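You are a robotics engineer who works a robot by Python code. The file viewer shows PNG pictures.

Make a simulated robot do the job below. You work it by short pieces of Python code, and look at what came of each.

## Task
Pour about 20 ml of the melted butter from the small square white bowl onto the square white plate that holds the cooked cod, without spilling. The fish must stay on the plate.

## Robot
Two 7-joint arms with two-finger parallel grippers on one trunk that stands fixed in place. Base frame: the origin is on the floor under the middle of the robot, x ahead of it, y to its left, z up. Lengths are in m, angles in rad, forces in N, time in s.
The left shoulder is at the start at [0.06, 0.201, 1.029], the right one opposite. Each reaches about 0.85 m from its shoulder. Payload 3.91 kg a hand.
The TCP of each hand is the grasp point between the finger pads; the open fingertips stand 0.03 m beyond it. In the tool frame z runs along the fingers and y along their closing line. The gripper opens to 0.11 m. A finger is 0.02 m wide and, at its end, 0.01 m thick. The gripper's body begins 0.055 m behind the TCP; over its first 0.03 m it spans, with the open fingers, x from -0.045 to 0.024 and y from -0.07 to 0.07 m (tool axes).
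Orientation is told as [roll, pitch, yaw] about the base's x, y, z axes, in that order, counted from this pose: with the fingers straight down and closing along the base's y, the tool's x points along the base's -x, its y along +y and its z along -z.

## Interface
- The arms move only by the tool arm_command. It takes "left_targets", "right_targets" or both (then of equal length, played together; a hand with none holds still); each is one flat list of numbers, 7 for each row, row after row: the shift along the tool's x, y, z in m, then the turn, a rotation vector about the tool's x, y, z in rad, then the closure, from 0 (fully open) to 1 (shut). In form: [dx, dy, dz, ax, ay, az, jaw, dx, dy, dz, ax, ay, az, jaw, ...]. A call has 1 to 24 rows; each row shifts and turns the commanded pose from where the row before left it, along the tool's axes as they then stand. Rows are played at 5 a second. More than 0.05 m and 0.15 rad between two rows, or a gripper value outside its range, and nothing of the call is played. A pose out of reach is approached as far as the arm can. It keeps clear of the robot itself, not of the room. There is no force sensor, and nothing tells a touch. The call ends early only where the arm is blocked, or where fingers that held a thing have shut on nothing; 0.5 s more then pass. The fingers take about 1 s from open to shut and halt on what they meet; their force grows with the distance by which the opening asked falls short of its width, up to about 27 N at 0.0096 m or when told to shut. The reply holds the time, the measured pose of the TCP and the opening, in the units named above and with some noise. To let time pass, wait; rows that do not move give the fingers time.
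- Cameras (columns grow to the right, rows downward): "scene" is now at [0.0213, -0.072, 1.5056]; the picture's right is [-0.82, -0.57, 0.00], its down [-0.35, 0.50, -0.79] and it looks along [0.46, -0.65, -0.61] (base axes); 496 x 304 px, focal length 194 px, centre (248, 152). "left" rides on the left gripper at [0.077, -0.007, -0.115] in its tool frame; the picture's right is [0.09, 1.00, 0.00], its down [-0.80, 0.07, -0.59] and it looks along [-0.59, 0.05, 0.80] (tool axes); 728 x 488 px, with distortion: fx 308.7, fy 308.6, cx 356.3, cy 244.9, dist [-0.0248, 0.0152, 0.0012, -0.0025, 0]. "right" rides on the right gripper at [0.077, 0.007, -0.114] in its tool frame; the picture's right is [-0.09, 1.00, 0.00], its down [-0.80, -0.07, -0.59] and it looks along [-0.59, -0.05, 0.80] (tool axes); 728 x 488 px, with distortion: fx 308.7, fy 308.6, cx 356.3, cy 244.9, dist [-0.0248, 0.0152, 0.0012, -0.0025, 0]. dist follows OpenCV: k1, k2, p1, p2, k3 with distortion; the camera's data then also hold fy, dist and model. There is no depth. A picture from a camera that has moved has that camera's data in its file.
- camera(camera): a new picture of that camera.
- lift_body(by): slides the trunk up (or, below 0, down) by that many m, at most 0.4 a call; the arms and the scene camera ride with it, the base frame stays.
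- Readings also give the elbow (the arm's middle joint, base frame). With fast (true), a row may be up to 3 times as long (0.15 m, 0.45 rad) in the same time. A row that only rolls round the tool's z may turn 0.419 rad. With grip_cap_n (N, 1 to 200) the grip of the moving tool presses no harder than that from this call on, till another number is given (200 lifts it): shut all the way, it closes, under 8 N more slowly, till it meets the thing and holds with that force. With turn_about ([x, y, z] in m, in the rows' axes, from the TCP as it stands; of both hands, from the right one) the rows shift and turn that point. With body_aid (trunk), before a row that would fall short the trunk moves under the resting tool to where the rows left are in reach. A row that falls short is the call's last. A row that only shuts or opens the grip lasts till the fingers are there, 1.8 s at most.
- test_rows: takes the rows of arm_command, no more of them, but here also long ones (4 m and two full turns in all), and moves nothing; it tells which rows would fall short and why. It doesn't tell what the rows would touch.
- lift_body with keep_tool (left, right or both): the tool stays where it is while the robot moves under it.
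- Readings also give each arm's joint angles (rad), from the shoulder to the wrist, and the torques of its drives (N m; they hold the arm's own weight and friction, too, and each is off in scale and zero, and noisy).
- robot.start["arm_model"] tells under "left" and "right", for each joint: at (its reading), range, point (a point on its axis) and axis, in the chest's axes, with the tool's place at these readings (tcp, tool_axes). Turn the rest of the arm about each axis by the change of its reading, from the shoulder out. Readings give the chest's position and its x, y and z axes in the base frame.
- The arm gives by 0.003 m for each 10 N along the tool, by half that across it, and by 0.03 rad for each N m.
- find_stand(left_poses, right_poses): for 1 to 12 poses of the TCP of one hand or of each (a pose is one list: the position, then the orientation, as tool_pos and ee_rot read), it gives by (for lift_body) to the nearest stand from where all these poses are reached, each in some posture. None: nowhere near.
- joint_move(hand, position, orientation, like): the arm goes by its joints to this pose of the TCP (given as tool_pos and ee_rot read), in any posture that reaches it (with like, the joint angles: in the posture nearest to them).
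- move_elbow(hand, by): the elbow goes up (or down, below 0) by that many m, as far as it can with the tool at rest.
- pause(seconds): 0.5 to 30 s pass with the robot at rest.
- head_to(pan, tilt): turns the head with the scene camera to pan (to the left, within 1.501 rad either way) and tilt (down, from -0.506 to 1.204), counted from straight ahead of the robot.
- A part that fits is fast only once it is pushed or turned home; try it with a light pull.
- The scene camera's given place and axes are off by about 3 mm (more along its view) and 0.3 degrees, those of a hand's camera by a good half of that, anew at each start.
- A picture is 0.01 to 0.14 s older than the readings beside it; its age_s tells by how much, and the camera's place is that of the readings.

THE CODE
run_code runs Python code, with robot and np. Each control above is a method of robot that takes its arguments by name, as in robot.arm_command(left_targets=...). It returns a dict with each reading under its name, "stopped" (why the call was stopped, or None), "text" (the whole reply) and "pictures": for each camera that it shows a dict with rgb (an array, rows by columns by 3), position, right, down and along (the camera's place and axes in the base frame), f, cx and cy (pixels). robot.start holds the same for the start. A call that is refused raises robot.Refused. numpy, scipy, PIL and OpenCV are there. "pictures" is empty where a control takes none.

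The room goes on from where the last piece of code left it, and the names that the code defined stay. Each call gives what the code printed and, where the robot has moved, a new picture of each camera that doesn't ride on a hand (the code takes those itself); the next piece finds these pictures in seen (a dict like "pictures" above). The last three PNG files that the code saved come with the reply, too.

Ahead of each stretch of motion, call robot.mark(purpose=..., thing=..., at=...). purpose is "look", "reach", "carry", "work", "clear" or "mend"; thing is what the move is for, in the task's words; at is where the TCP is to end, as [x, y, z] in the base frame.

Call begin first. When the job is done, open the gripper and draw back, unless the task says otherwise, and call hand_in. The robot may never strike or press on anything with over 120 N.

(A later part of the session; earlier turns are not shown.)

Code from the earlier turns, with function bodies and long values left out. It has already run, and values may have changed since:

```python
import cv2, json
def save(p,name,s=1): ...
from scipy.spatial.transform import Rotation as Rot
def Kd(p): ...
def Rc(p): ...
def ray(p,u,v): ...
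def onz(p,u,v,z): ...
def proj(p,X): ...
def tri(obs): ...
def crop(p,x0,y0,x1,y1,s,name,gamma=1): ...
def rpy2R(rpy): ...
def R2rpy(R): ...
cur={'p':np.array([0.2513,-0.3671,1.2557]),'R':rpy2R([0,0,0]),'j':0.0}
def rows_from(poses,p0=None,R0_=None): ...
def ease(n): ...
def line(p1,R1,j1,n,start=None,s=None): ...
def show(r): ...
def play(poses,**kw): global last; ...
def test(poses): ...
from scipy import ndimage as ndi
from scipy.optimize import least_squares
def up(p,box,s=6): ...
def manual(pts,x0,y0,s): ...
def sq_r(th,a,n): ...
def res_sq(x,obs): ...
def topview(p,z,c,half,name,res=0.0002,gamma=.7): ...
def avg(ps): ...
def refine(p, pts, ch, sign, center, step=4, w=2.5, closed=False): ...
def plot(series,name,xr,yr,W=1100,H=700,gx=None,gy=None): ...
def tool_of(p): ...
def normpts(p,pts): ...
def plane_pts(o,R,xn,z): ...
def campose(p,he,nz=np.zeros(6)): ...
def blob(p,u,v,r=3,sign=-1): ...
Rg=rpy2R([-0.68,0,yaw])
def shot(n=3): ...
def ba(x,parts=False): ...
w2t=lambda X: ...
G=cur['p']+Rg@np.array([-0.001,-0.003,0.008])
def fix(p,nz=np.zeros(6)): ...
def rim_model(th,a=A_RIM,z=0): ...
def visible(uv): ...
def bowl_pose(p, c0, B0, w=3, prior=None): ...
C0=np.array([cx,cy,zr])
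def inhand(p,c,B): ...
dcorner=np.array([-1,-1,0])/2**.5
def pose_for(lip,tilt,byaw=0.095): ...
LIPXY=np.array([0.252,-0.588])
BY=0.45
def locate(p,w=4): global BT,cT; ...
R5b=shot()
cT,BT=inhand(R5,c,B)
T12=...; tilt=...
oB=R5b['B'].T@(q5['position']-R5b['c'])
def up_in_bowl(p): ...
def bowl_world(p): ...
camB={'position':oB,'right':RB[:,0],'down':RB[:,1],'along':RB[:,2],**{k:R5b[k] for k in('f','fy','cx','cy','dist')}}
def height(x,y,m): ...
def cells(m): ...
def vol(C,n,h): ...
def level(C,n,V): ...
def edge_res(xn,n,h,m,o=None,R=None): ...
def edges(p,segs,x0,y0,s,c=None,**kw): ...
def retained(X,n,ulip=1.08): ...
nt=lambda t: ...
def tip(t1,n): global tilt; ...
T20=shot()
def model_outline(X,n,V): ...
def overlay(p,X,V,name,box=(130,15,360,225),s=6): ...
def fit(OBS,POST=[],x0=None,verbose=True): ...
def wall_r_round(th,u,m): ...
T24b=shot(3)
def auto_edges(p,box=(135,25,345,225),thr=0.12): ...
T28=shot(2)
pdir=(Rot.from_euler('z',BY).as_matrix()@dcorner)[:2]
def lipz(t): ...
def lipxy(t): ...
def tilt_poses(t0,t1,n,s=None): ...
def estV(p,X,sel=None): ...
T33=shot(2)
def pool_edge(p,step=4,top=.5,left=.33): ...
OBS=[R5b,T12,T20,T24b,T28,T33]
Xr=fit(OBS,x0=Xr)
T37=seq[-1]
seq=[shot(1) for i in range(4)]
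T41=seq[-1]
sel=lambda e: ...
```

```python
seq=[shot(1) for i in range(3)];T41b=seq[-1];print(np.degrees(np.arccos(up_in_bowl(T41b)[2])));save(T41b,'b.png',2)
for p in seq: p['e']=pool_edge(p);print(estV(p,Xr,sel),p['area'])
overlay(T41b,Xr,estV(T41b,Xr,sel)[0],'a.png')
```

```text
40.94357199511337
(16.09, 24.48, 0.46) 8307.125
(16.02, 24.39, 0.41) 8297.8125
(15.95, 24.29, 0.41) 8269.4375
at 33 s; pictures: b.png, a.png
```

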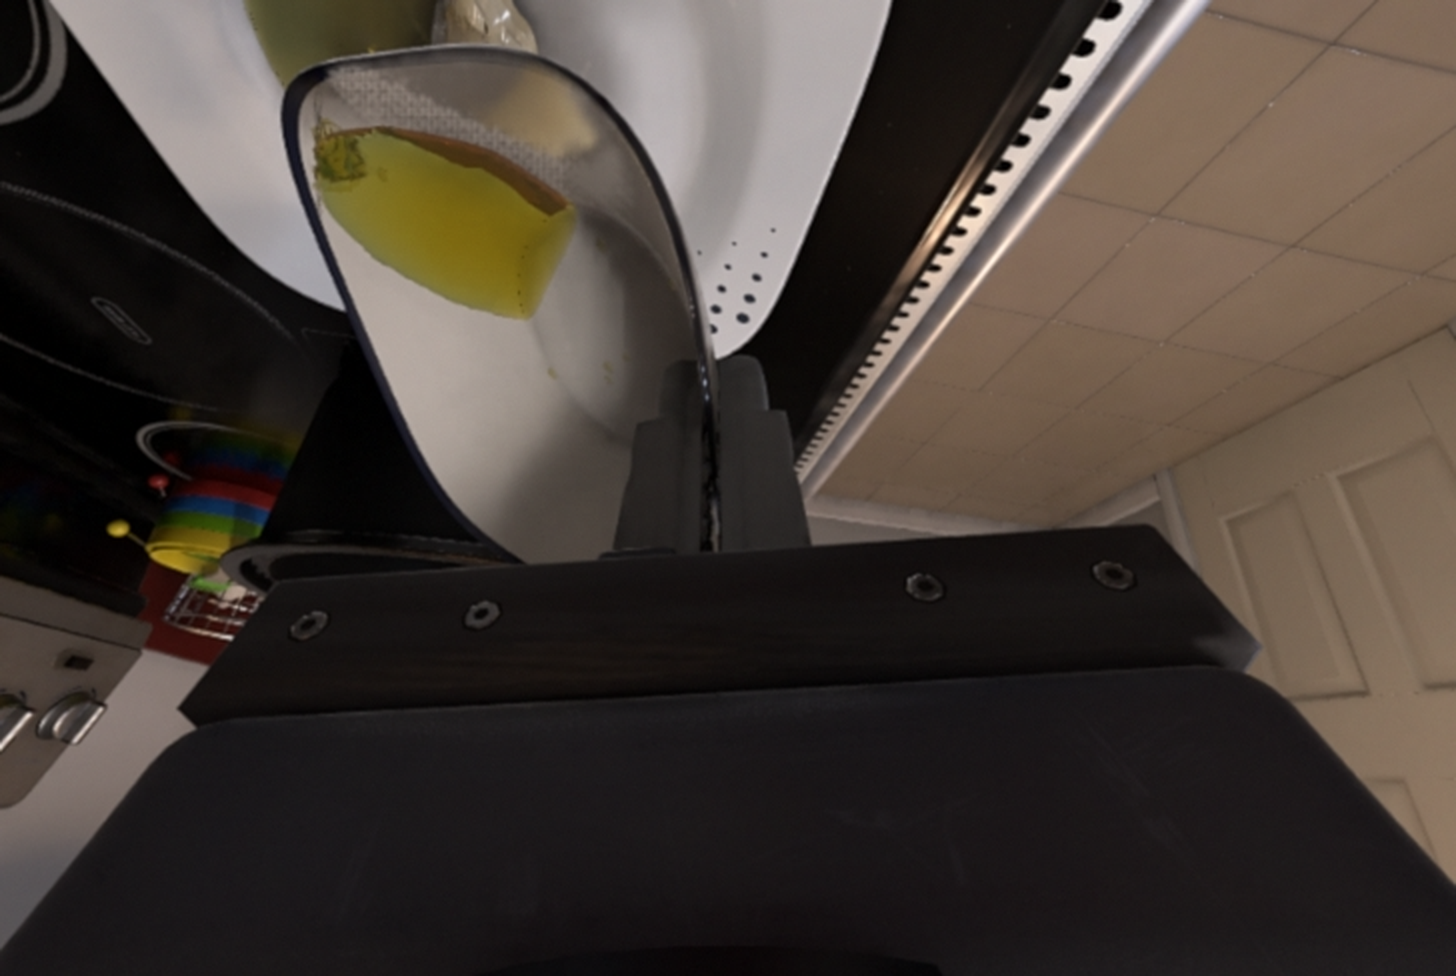

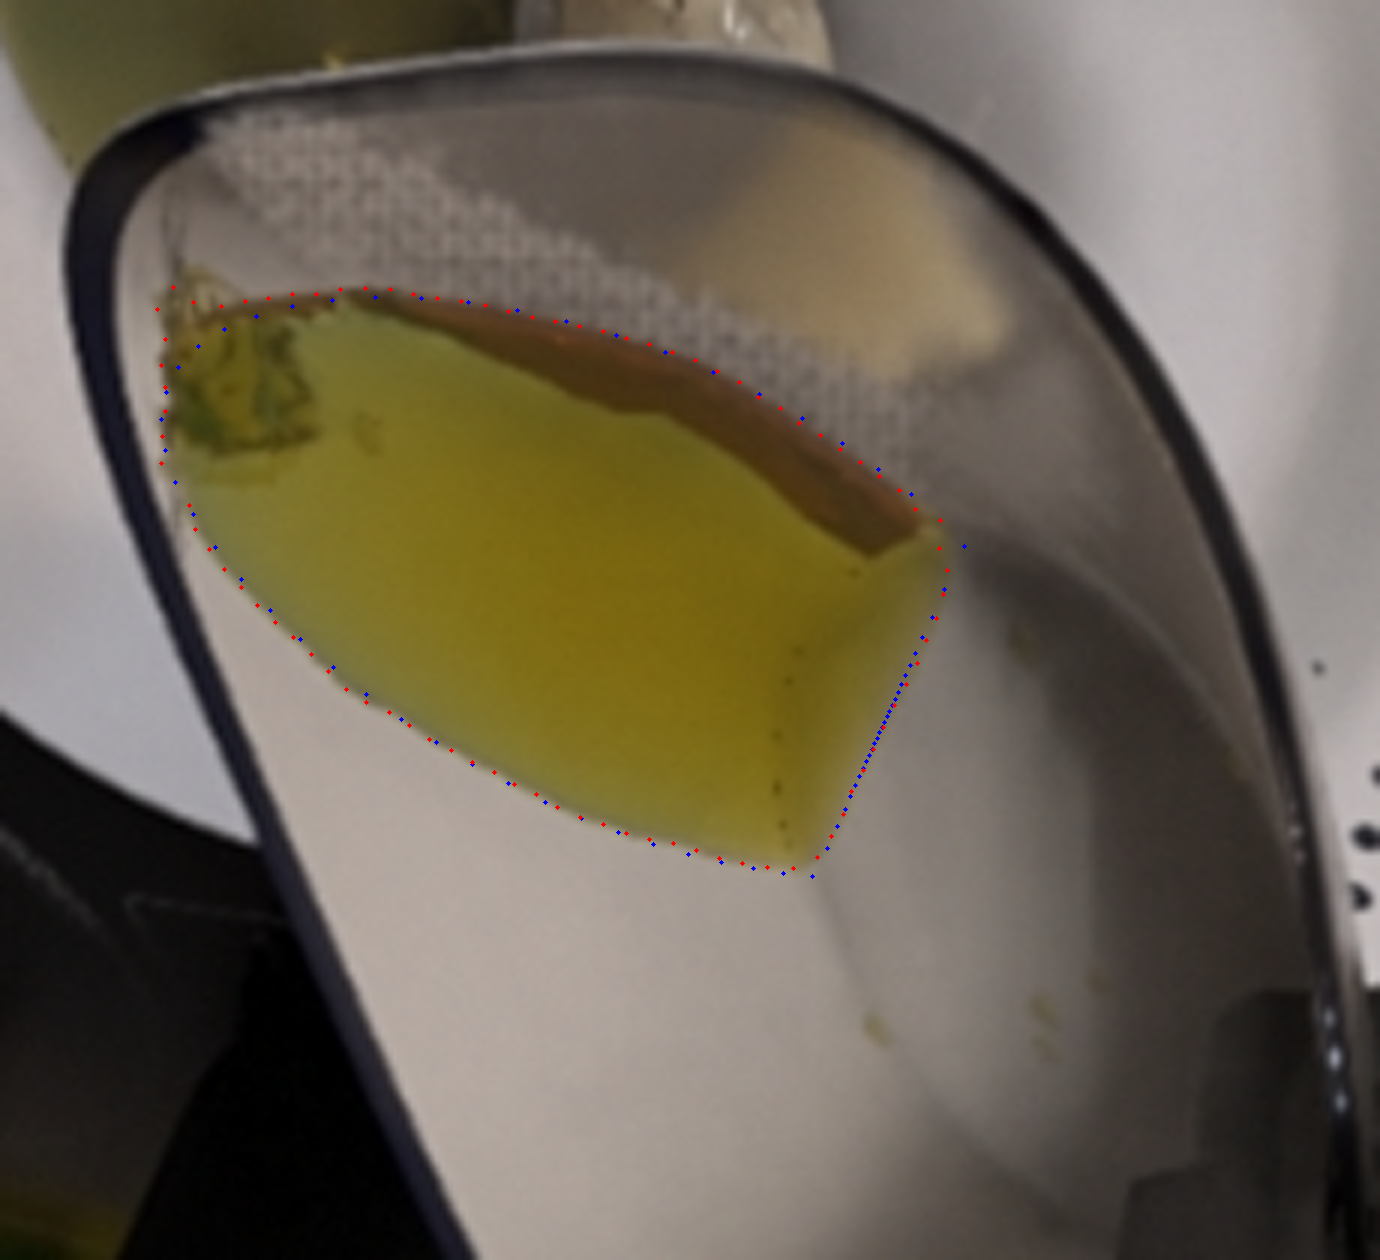

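```python
T41c=shot(2);T41c['e']=pool_edge(T41c);print(estV(T41c,Xr,sel))
def profile(p,V,off,lat=0):
    m=Xr[:7];n=up_in_bowl(p)+np.r_[Xr[8:10],0];n/=np.linalg.norm(n);h=level(cells(m),n,V)+off
    s=np.arange(-48,75,.5);xy=s[:,None]*dcorner[:2]+lat*np.array([1,-1])/2**.5;Pp=np.c_[xy,(h-xy@n[:2])/n[2]]
    o=oB*1e3+Xr[11:14];q=dict(camB);q['position']=o/1e3;uv=proj(q,Pp/1e3)
    d=Pp-o;d/=np.linalg.norm(d,axis=1)[:,None];L=[]
    for P_,d_ in zip(Pp,d):
        t=np.arange(0,40,.1);Q=P_+t[:,None]*d_;L.append(t[np.argmax(Q[:,2]<height(Q[:,0],Q[:,1],m))])
    col=np.array([ndi.map_coordinates(ndi.gaussian_filter(p['rgb'][...,k].astype(float),.6),uv[:,::-1].T,order=1) for k in range(3)]).T
    return s,np.array(L),col
ser=[];ser2=[]
for p,off in((R5b,1.62),(T12,1.62),(T20,0),(T24b,0)):
    s,L,col=profile(p,30,off,12);a=2.2*np.log(col[:,0]/col[:,2]);ser.append((L,a));ser2.append((s,a))
plot(ser,'a.png',(-1,20),(-.3,5),gx=2,gy=.5);plot(ser2,'b.png',(-50,75),(-.3,5),gx=10,gy=.5)
topview(fix(T41c),0.922,(0.265,-0.55),0.15,'c.png',0.0003,.8)
```

```text
(14.94, 23.04, 0.58)
at 36 s; pictures: a.png, b.png, c.png
```

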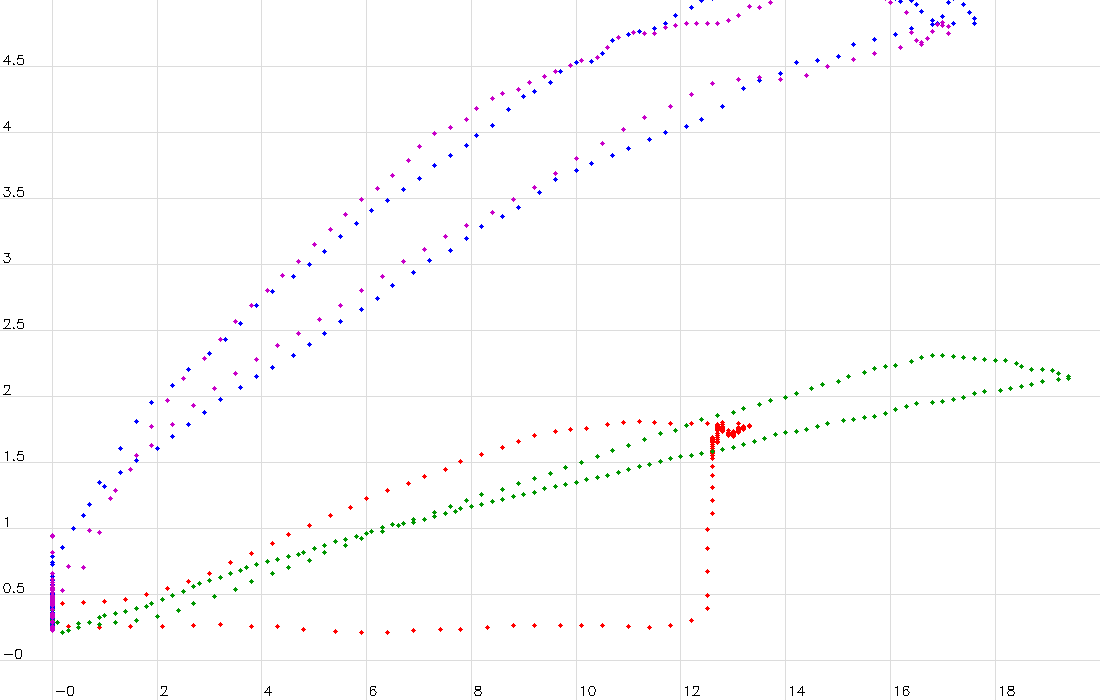

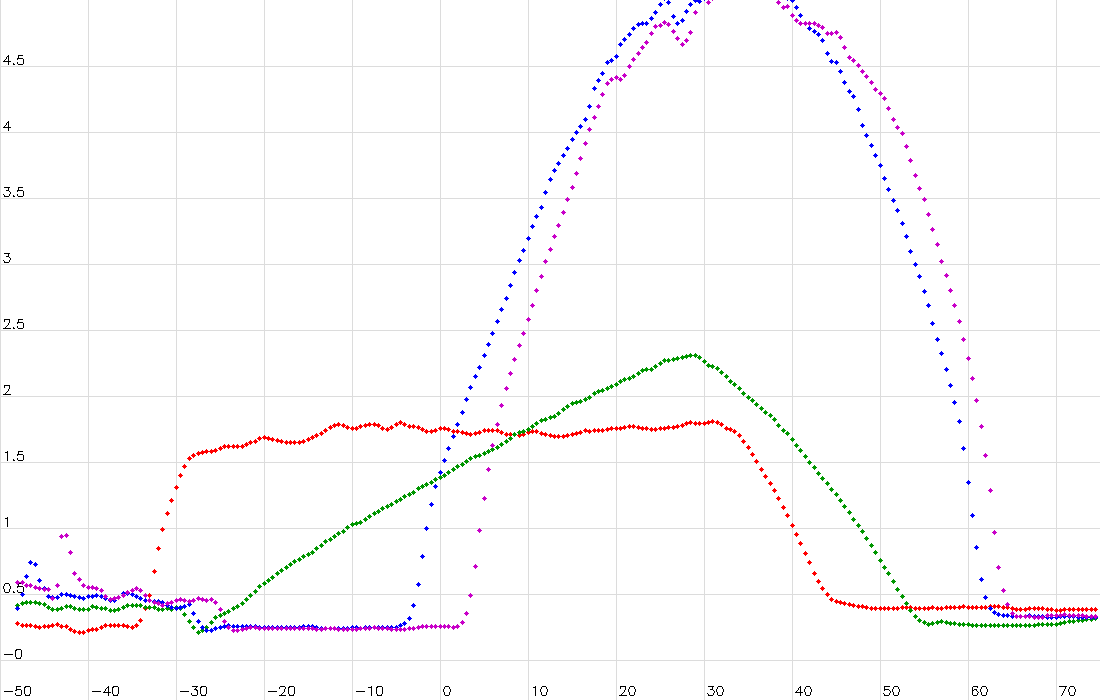

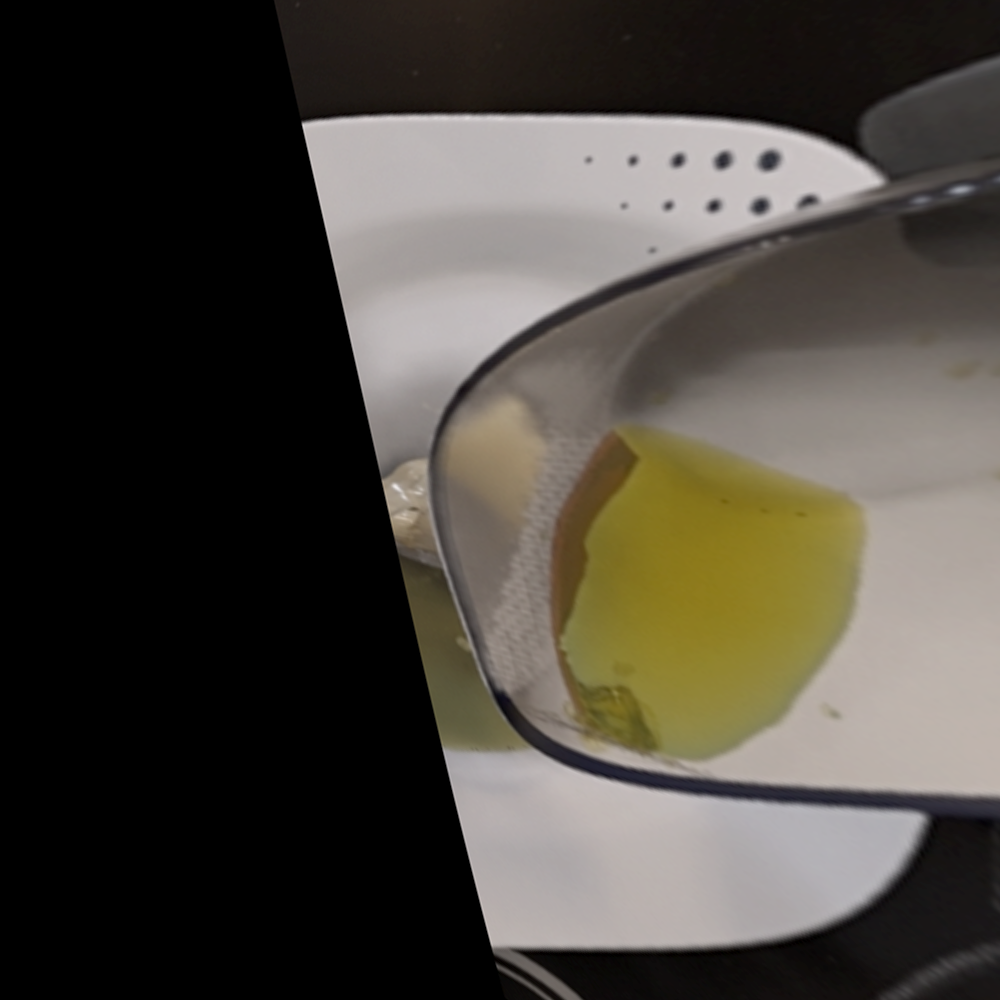

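```python
def now():
    p=shot(1);p['e']=pool_edge(p);v=estV(p,Xr,sel);print(v,np.degrees(np.arccos(up_in_bowl(p)[2])).round(2));return p,v[0]
p,v=now();log=[p]
if v>13.9:
    tip(41.7,3)
    for i in range(8):
        p,v=now();log.append(p)
        if v<13.7: break
ps=tilt_poses(tilt,0,16)
robot.mark(purpose='work',thing='tip the butter bowl back level to stop the pour',at=[float(x) for x in ps[-1][0]])
play(ps);tilt=0
La=shot(1);L0=shot(2);save(L0,'b.png',2);overlay(log[-1],Xr,v,'a.png')
```

```text
(14.14, 22.03, 0.65) 40.94
{'stopped': None, 'clock': 39.9, 'right_tool_pos': [0.2375, -0.4733, 1.0603], 'right_ee_rot': [-0.116, -0.485, 0.312], 'right_finger_gap': 0.0017, 'right_joint angles': [0.244, -0.438, -0.609, 1.976, -0.063, 0.979, -1.229], 'right_joint torques': [0.21, -1.18, 3.85, -7.61, 0.59, -0.71, -0.06], 'right_elbow': [-0.0823, -0.2729, 1.3294], "right joints allow a turn about the tool's z of": [4.887, -2.793], 'chest position': [0.001, -0.0004, 1.0285]}
cmd [ 0.2374 -0.4743  1.0596] [-0.1203 -0.4866  0.3099]
(13.35, 21.1, 0.55) 41.44
{'stopped': None, 'clock': 43.4, 'right_tool_pos': [0.2516, -0.4318, 1.0251], 'right_ee_rot': [-0.675, 0.002, 0.451], 'right_finger_gap': 0.0017, 'right_joint angles': [0.841, -0.463, 0.316, 2.402, -0.962, 0.585, -0.342], 'right_joint torques': [0.13, -4.15, 1.51, -7.69, -0.57, -0.45, 0.03], 'right_elbow': [-0.0403, -0.1979, 1.3501], "right joints allow a turn about the tool's z of": [5.411, -2.793], 'chest position': [0.0013, -0.0, 1.0285]}
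cmd [ 0.2517 -0.4331  1.0234] [-0.6807  0.0045  0.4513]
at 44 s; pictures: scene, b.png, a.png
```

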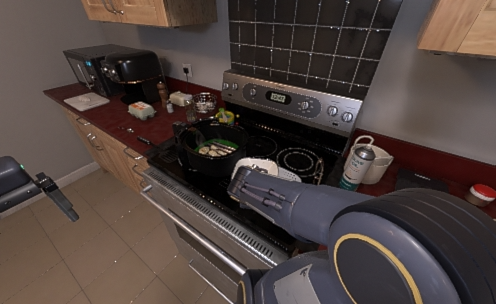

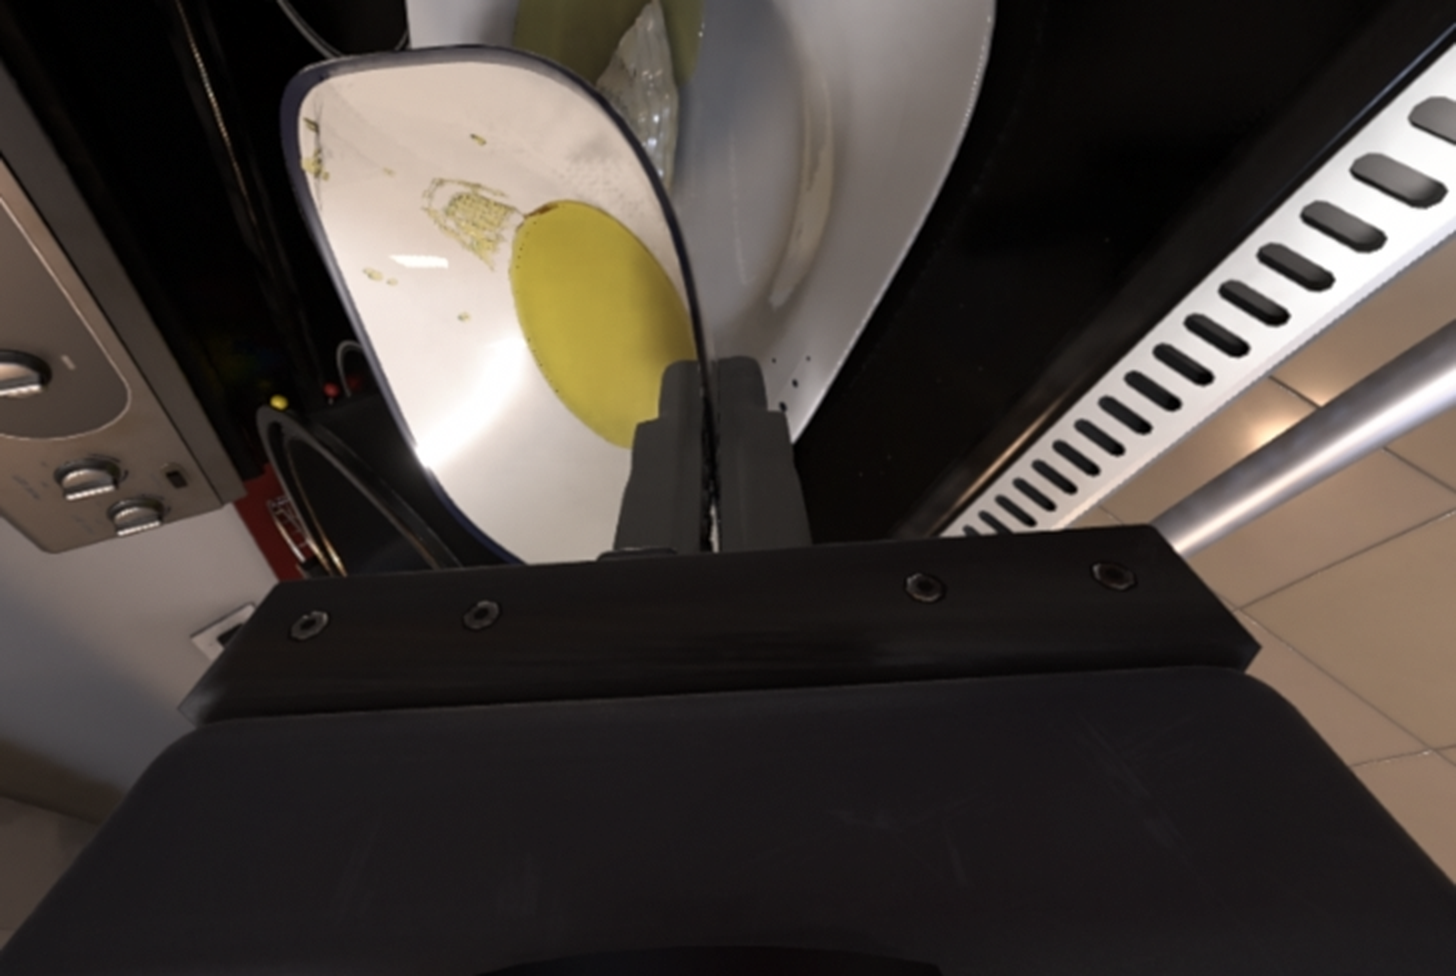

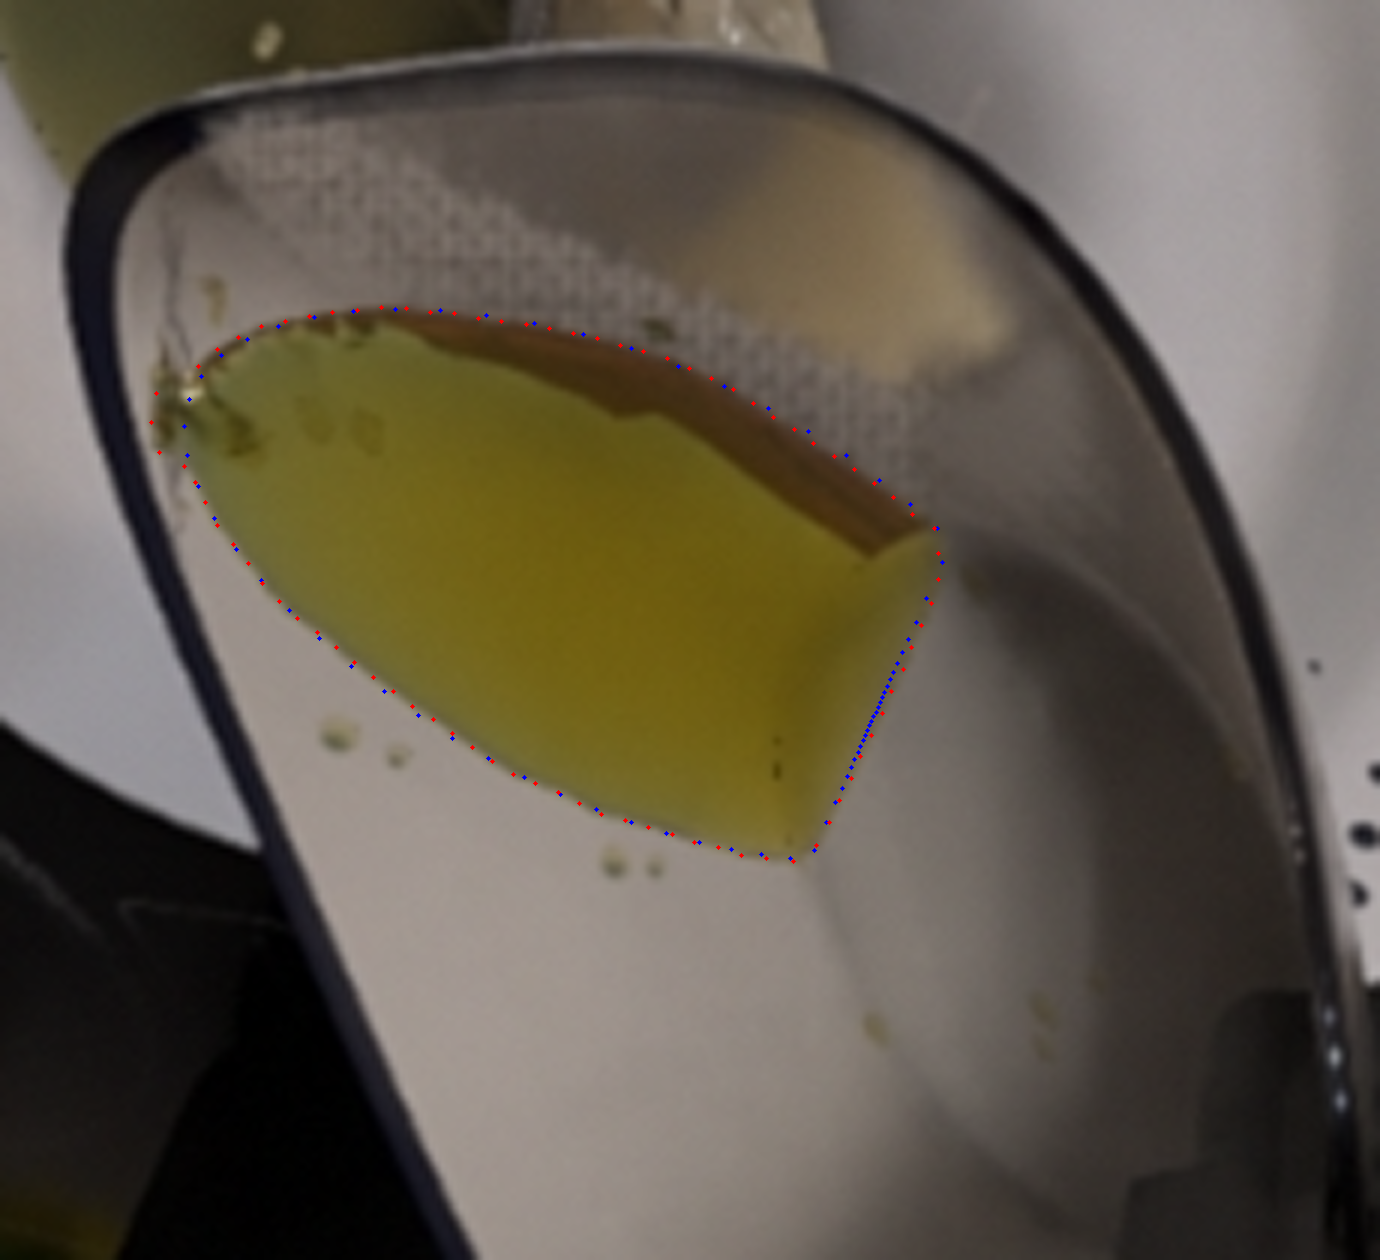

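```python
L1=shot(3);save(L1,'b.png',2);crop(L1,205,65,365,240,7,'a.png',.8)
L0['e']=pool_edge(L0);print(estV(L0,Xr,lambda e:(e[:,0]<312)|(e[:,1]<140)),estV(R5b,Xr))
```

```text
(14.83, 26.41, 0.74) (40.45, 54.54, 0.48)
at 44 s; pictures: b.png, a.png
```

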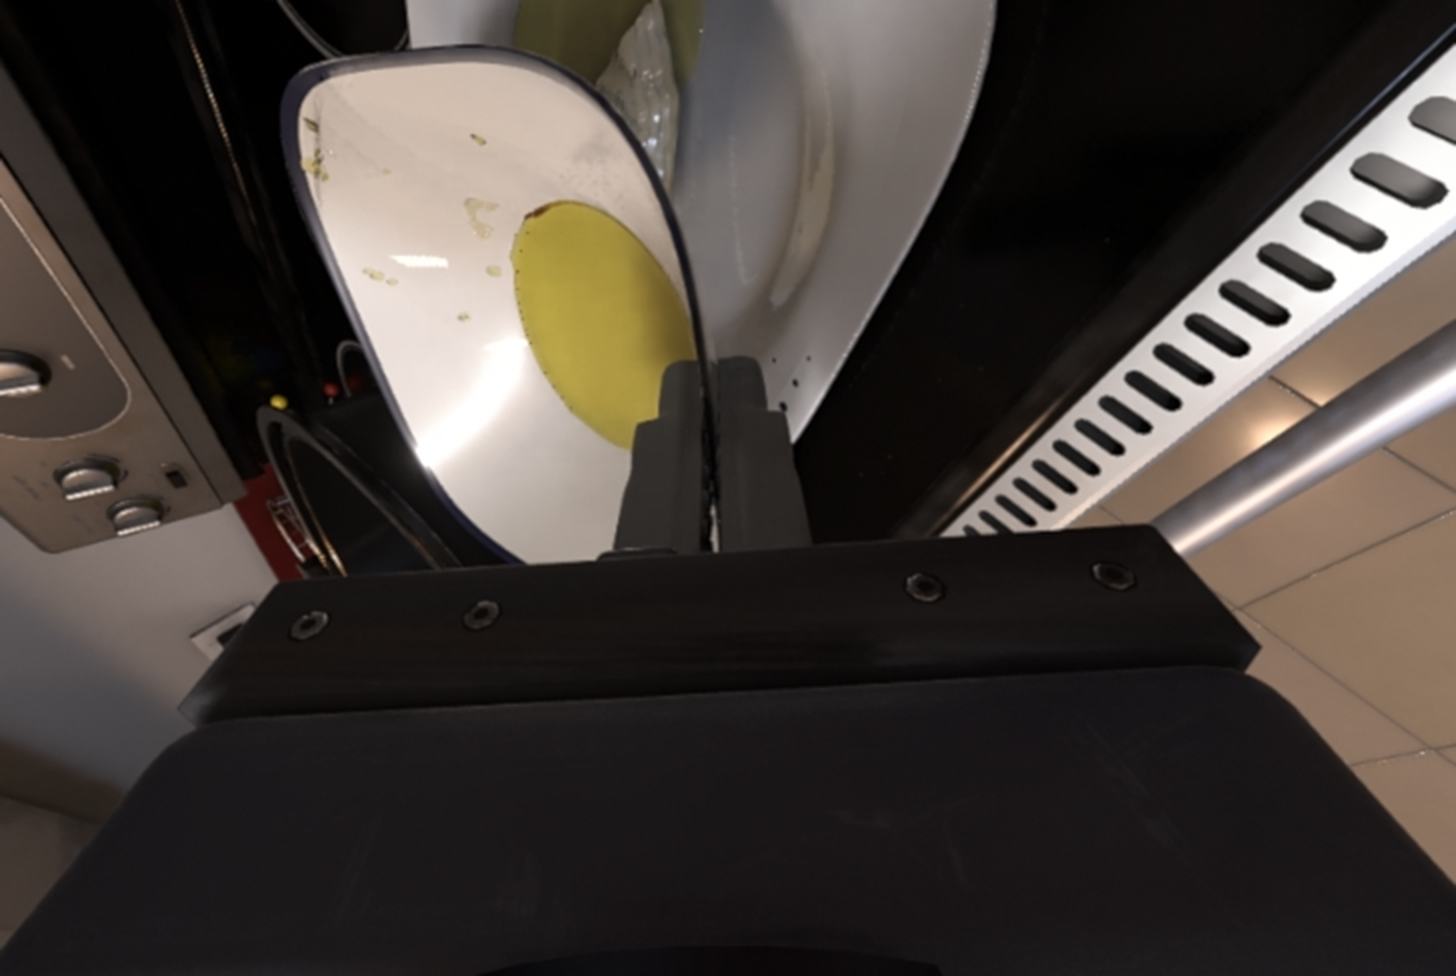

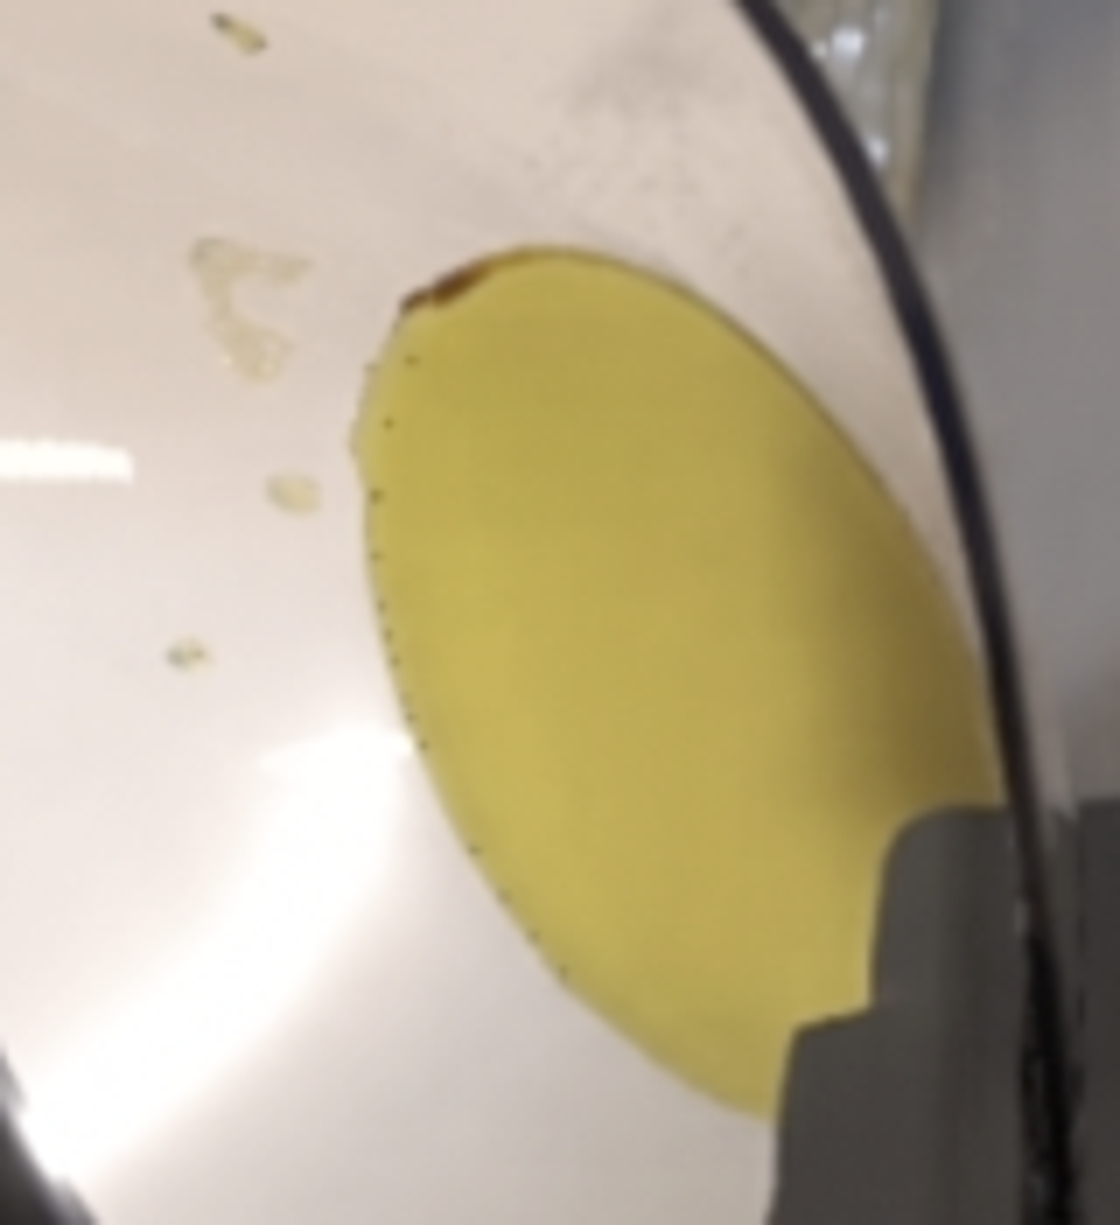

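```python
L1['e']=pool_edge(L1);print(estV(L1,Xr,lambda e:(e[:,0]<312)|(e[:,1]<140)))
topview(fix(L1),0.921,(0.265,-0.55),0.15,'a.png',0.0003,.7)
topview(fix(T41),0.921,(0.265,-0.55),0.15,'b.png',0.0003,.7)
crop(L1,230,0,400,100,7,'c.png',.7)
for p,pts in((L1,[(275,10),(290,15),(342,12),(248,10),(365,15),(355,60)]),(T41c,[(150,12),(170,10),(110,10)]),(T41,[(160,12),(175,10),(125,10)]),(T37,[(160,12),(175,10),(125,10)])):
    for u,v in pts:
        c_=p['rgb'][v-3:v+4,u-3:u+4].reshape(-1,3).mean(0);print((u,v),c_.round(),round(2.2*np.log(c_[0]/c_[2]),2),ray(p,u,v)[1][2].round(2))
```

```text
(12.46, 23.78, 0.9)
(275, 10) [67. 61. 38.] 1.26 -0.64
(290, 15) [58. 52. 32.] 1.31 -0.67
(342, 12) [76. 72. 48.] 1.02 -0.76
(248, 10) [86. 80. 78.] 0.22 -0.59
(365, 15) [79. 78. 81.] -0.05 -0.8
(355, 60) [90. 89. 93.] -0.08 -0.77
(150, 12) [72. 69. 43.] 1.11 -0.75
(170, 10) [66. 60. 35.] 1.39 -0.77
(110, 10) [157. 152. 154.] 0.04 -0.71
(160, 12) [68. 64. 40.] 1.16 -0.76
(175, 10) [64. 57. 32.] 1.51 -0.78
(125, 10) [135. 132. 138.] -0.04 -0.73
(160, 12) [72. 72. 77.] -0.14 -0.74
(175, 10) [66. 64. 65.] 0.05 -0.75
(125, 10) [147. 142. 144.] 0.06 -0.7
at 44 s; pictures: a.png, b.png, c.png
```

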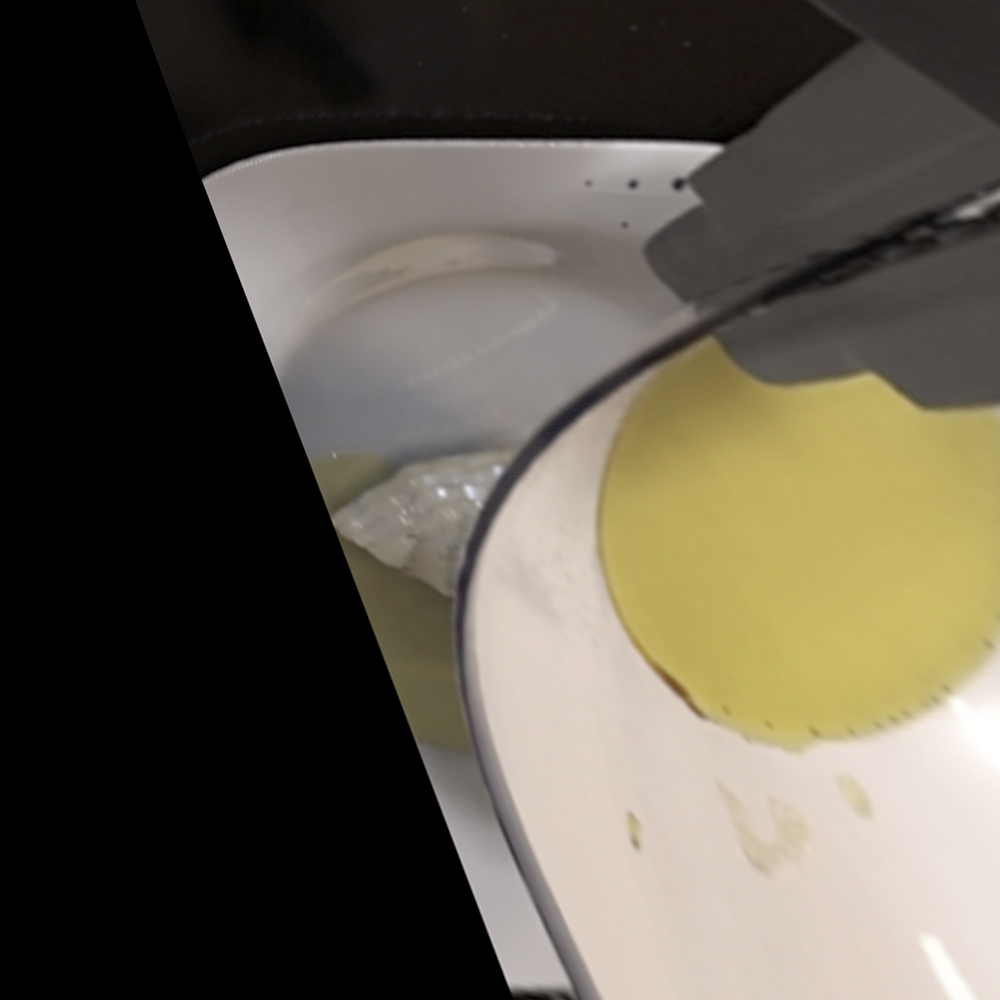

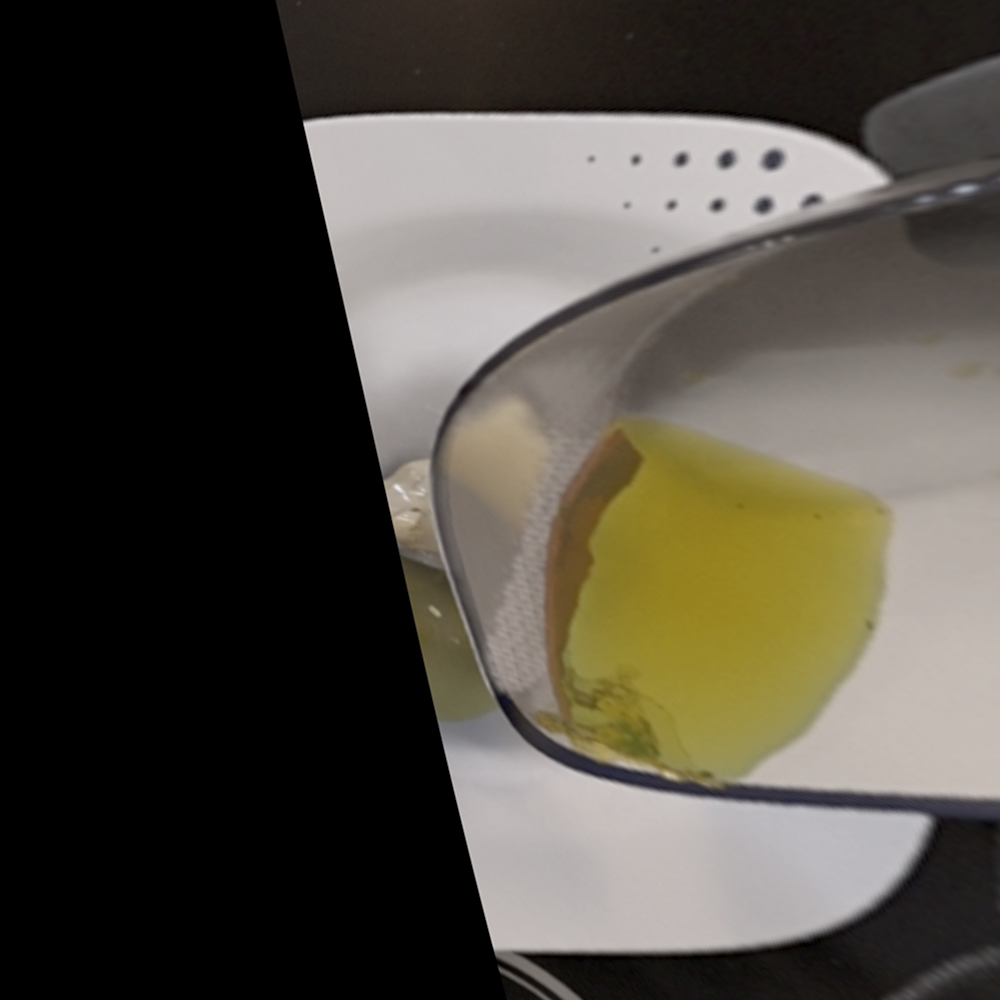

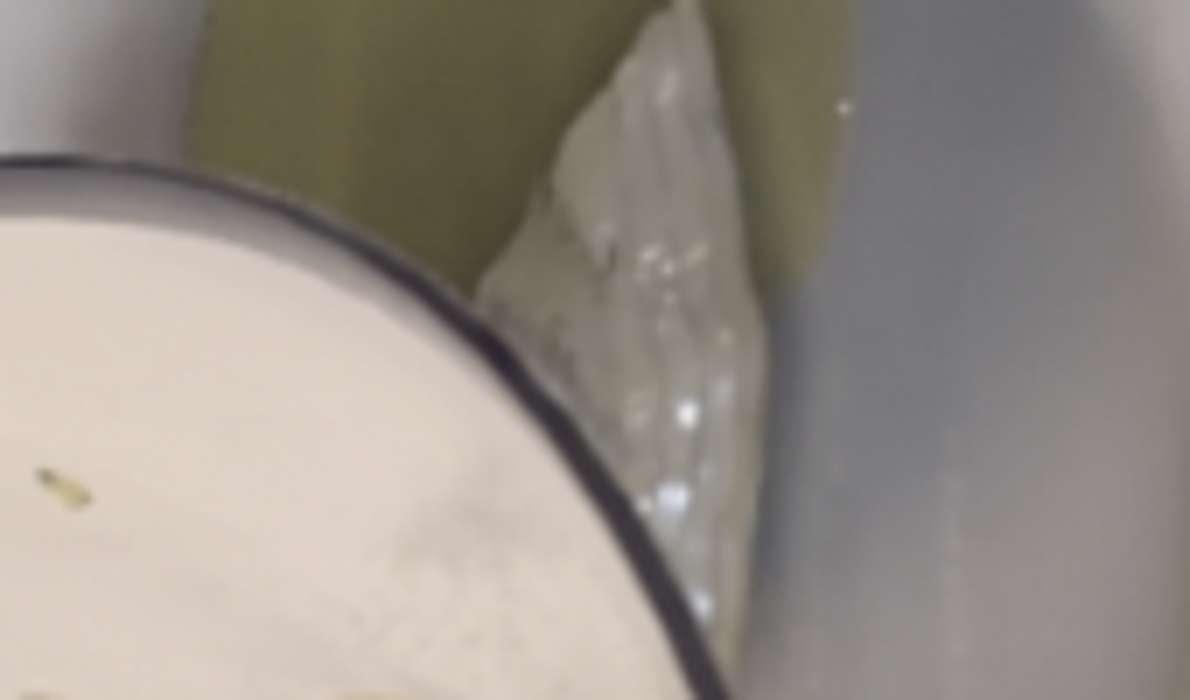

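```python
Gd=G+[0,0,-0.0015]
robot.mark(purpose='carry',thing='small square white bowl of melted butter',at=[float(x) for x in Gd])
n=22;t=np.arange(1,n+1)/n;sm=lambda t:(lambda u:u*u*(3-2*u))(np.clip(t,0,1))
ps=line(Gd,Rg,1.0,n,s=sm(t/0.78));z0=cur['p'][2]
ps=[(np.r_[p[:2],z0+(Gd[2]-z0)*s],R,j) for (p,R,j),s in zip(ps,sm((t-.5)/.5))]
for p,R,j in ps[::2]: print(p,p+R@cT)
r=test(ps)
if 'every row' in r['text']:
    play(ps);E0=shot(2);save(E0,'a.png',2);print(bowl_world(E0)[0],C0)
```

```text
[ 0.2523 -0.4366  1.0234] [ 0.2837 -0.5015  1.027 ]
[ 0.256  -0.4628  1.0234] [ 0.2859 -0.5285  1.027 ]
[ 0.2626 -0.5084  1.0234] [ 0.2895 -0.5753  1.027 ]
[ 0.2711 -0.5665  1.0234] [ 0.2941 -0.6348  1.027 ]
[ 0.2803 -0.6301  1.0234] [ 0.2991 -0.6997  1.027 ]
[ 0.2893 -0.6923  1.0234] [ 0.3039 -0.7629  1.027 ]
[ 0.297  -0.746   1.0175] [ 0.308  -0.8173  1.021 ]
[ 0.3026 -0.7843  1.0029] [ 0.3109 -0.8559  1.0064]
[ 0.3049 -0.8002  0.9845] [ 0.3121 -0.8719  0.988 ]
[ 0.3049 -0.8003  0.9674] [ 0.3121 -0.872   0.971 ]
[ 0.3049 -0.8003  0.9565] [ 0.3121 -0.872   0.9601]
every row is in reach
{'stopped': None, 'clock': 48.6, 'right_tool_pos': [0.306, -0.8002, 0.9568], 'right_ee_rot': [-0.681, 0.001, 0.092], 'right_finger_gap': 0.0017, 'right_joint angles': [1.079, 0.504, 0.037, 1.229, -0.799, 0.569, -0.661], 'right_joint torques': [-3.37, -21.34, 1.73, -6.93, -0.22, -1.02, 0.03], 'right_elbow': [0.1357, -0.4368, 1.2564], "right joints allow a turn about the tool's z of": [4.712, -2.443], 'chest position': [0.0006, -0.0015, 1.0279]}
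cmd [ 0.3049 -0.8003  0.9549] [-0.68   0.     0.096]
[ 0.3121 -0.875   0.9606] [ 0.312  -0.8743  0.9591]
at 49 s; pictures: scene, a.png
```

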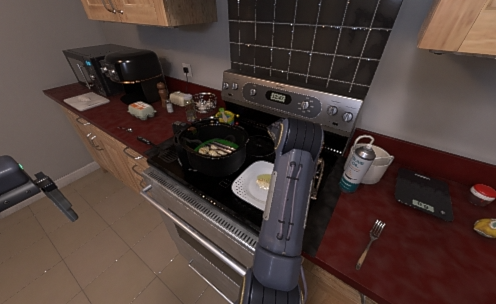

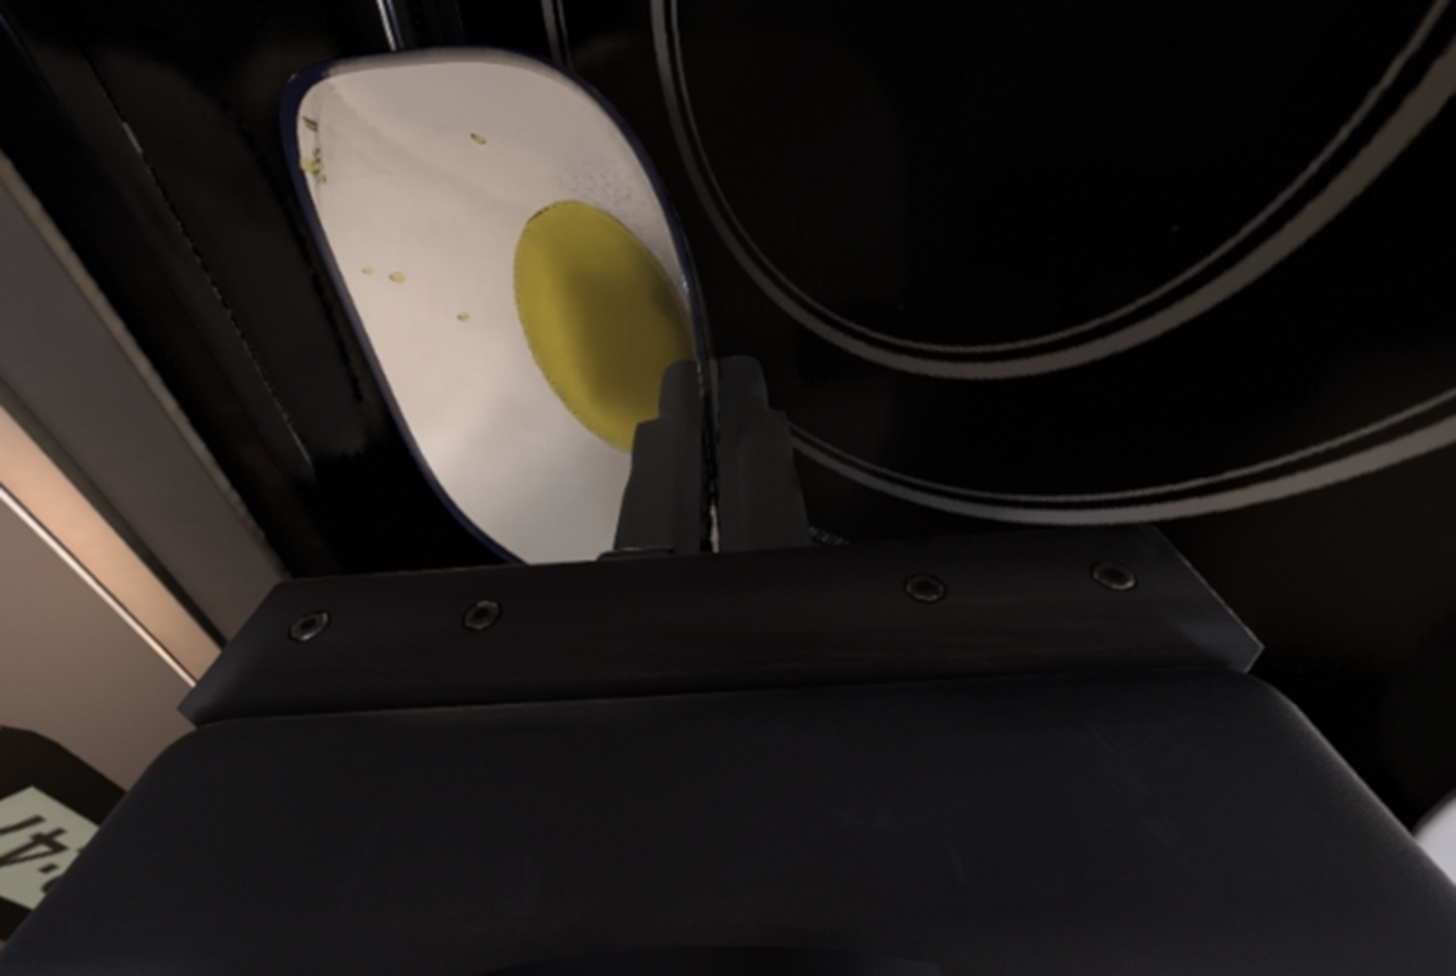

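```python
END=np.array([0.24,-0.50,1.21]);Rend=rpy2R([-0.3,0,0])
robot.mark(purpose='clear',thing='small square white bowl of melted butter',at=[float(x) for x in END])
p0=cur['p'].copy();n=15;ps=[(p0,Rg,0.81)]
c1=p0-0.13*Rg[:,2];rv=Rot.from_matrix(Rg.T@Rend).as_rotvec()
for s in ease(n):
    p=(1-s)**2*p0+2*s*(1-s)*c1+s*s*END;k=float(sm((s-.18)/.82))
    ps.append((p,Rg@Rot.from_rotvec(rv*k).as_matrix(),0.81*(1-k)))
play(ps)
E1=shot(3);save(E1,'a.png',2);topview(fix(E1),0.921,(0.265,-0.55),0.15,'b.png',0.0003,.8)
S3=robot.camera(camera='scene')['pictures']['scene'];crop(E1,80,0,480,280,3,'c.png',.5)
```

```text
{'stopped': None, 'clock': 53.0, 'right_tool_pos': [0.24, -0.4988, 1.2099], 'right_ee_rot': [-0.3, 0.0, 0.001], 'right_finger_gap': 0.1086, 'right_joint angles': [0.902, -0.288, 0.271, 1.48, -0.438, 1.529, -0.703], 'right_joint torques': [-0.44, -7.31, 1.98, -6.87, -0.17, -0.29, 0.08], 'right_elbow': [0.0011, -0.2423, 1.3604], "right joints allow a turn about the tool's z of": [4.363, -2.443], 'chest position': [0.0011, -0.001, 1.0284]}
cmd [ 0.24 -0.5   1.21] [-0.3  0.   0. ]
at 53 s; pictures: scene, a.png, b.png, c.png
```

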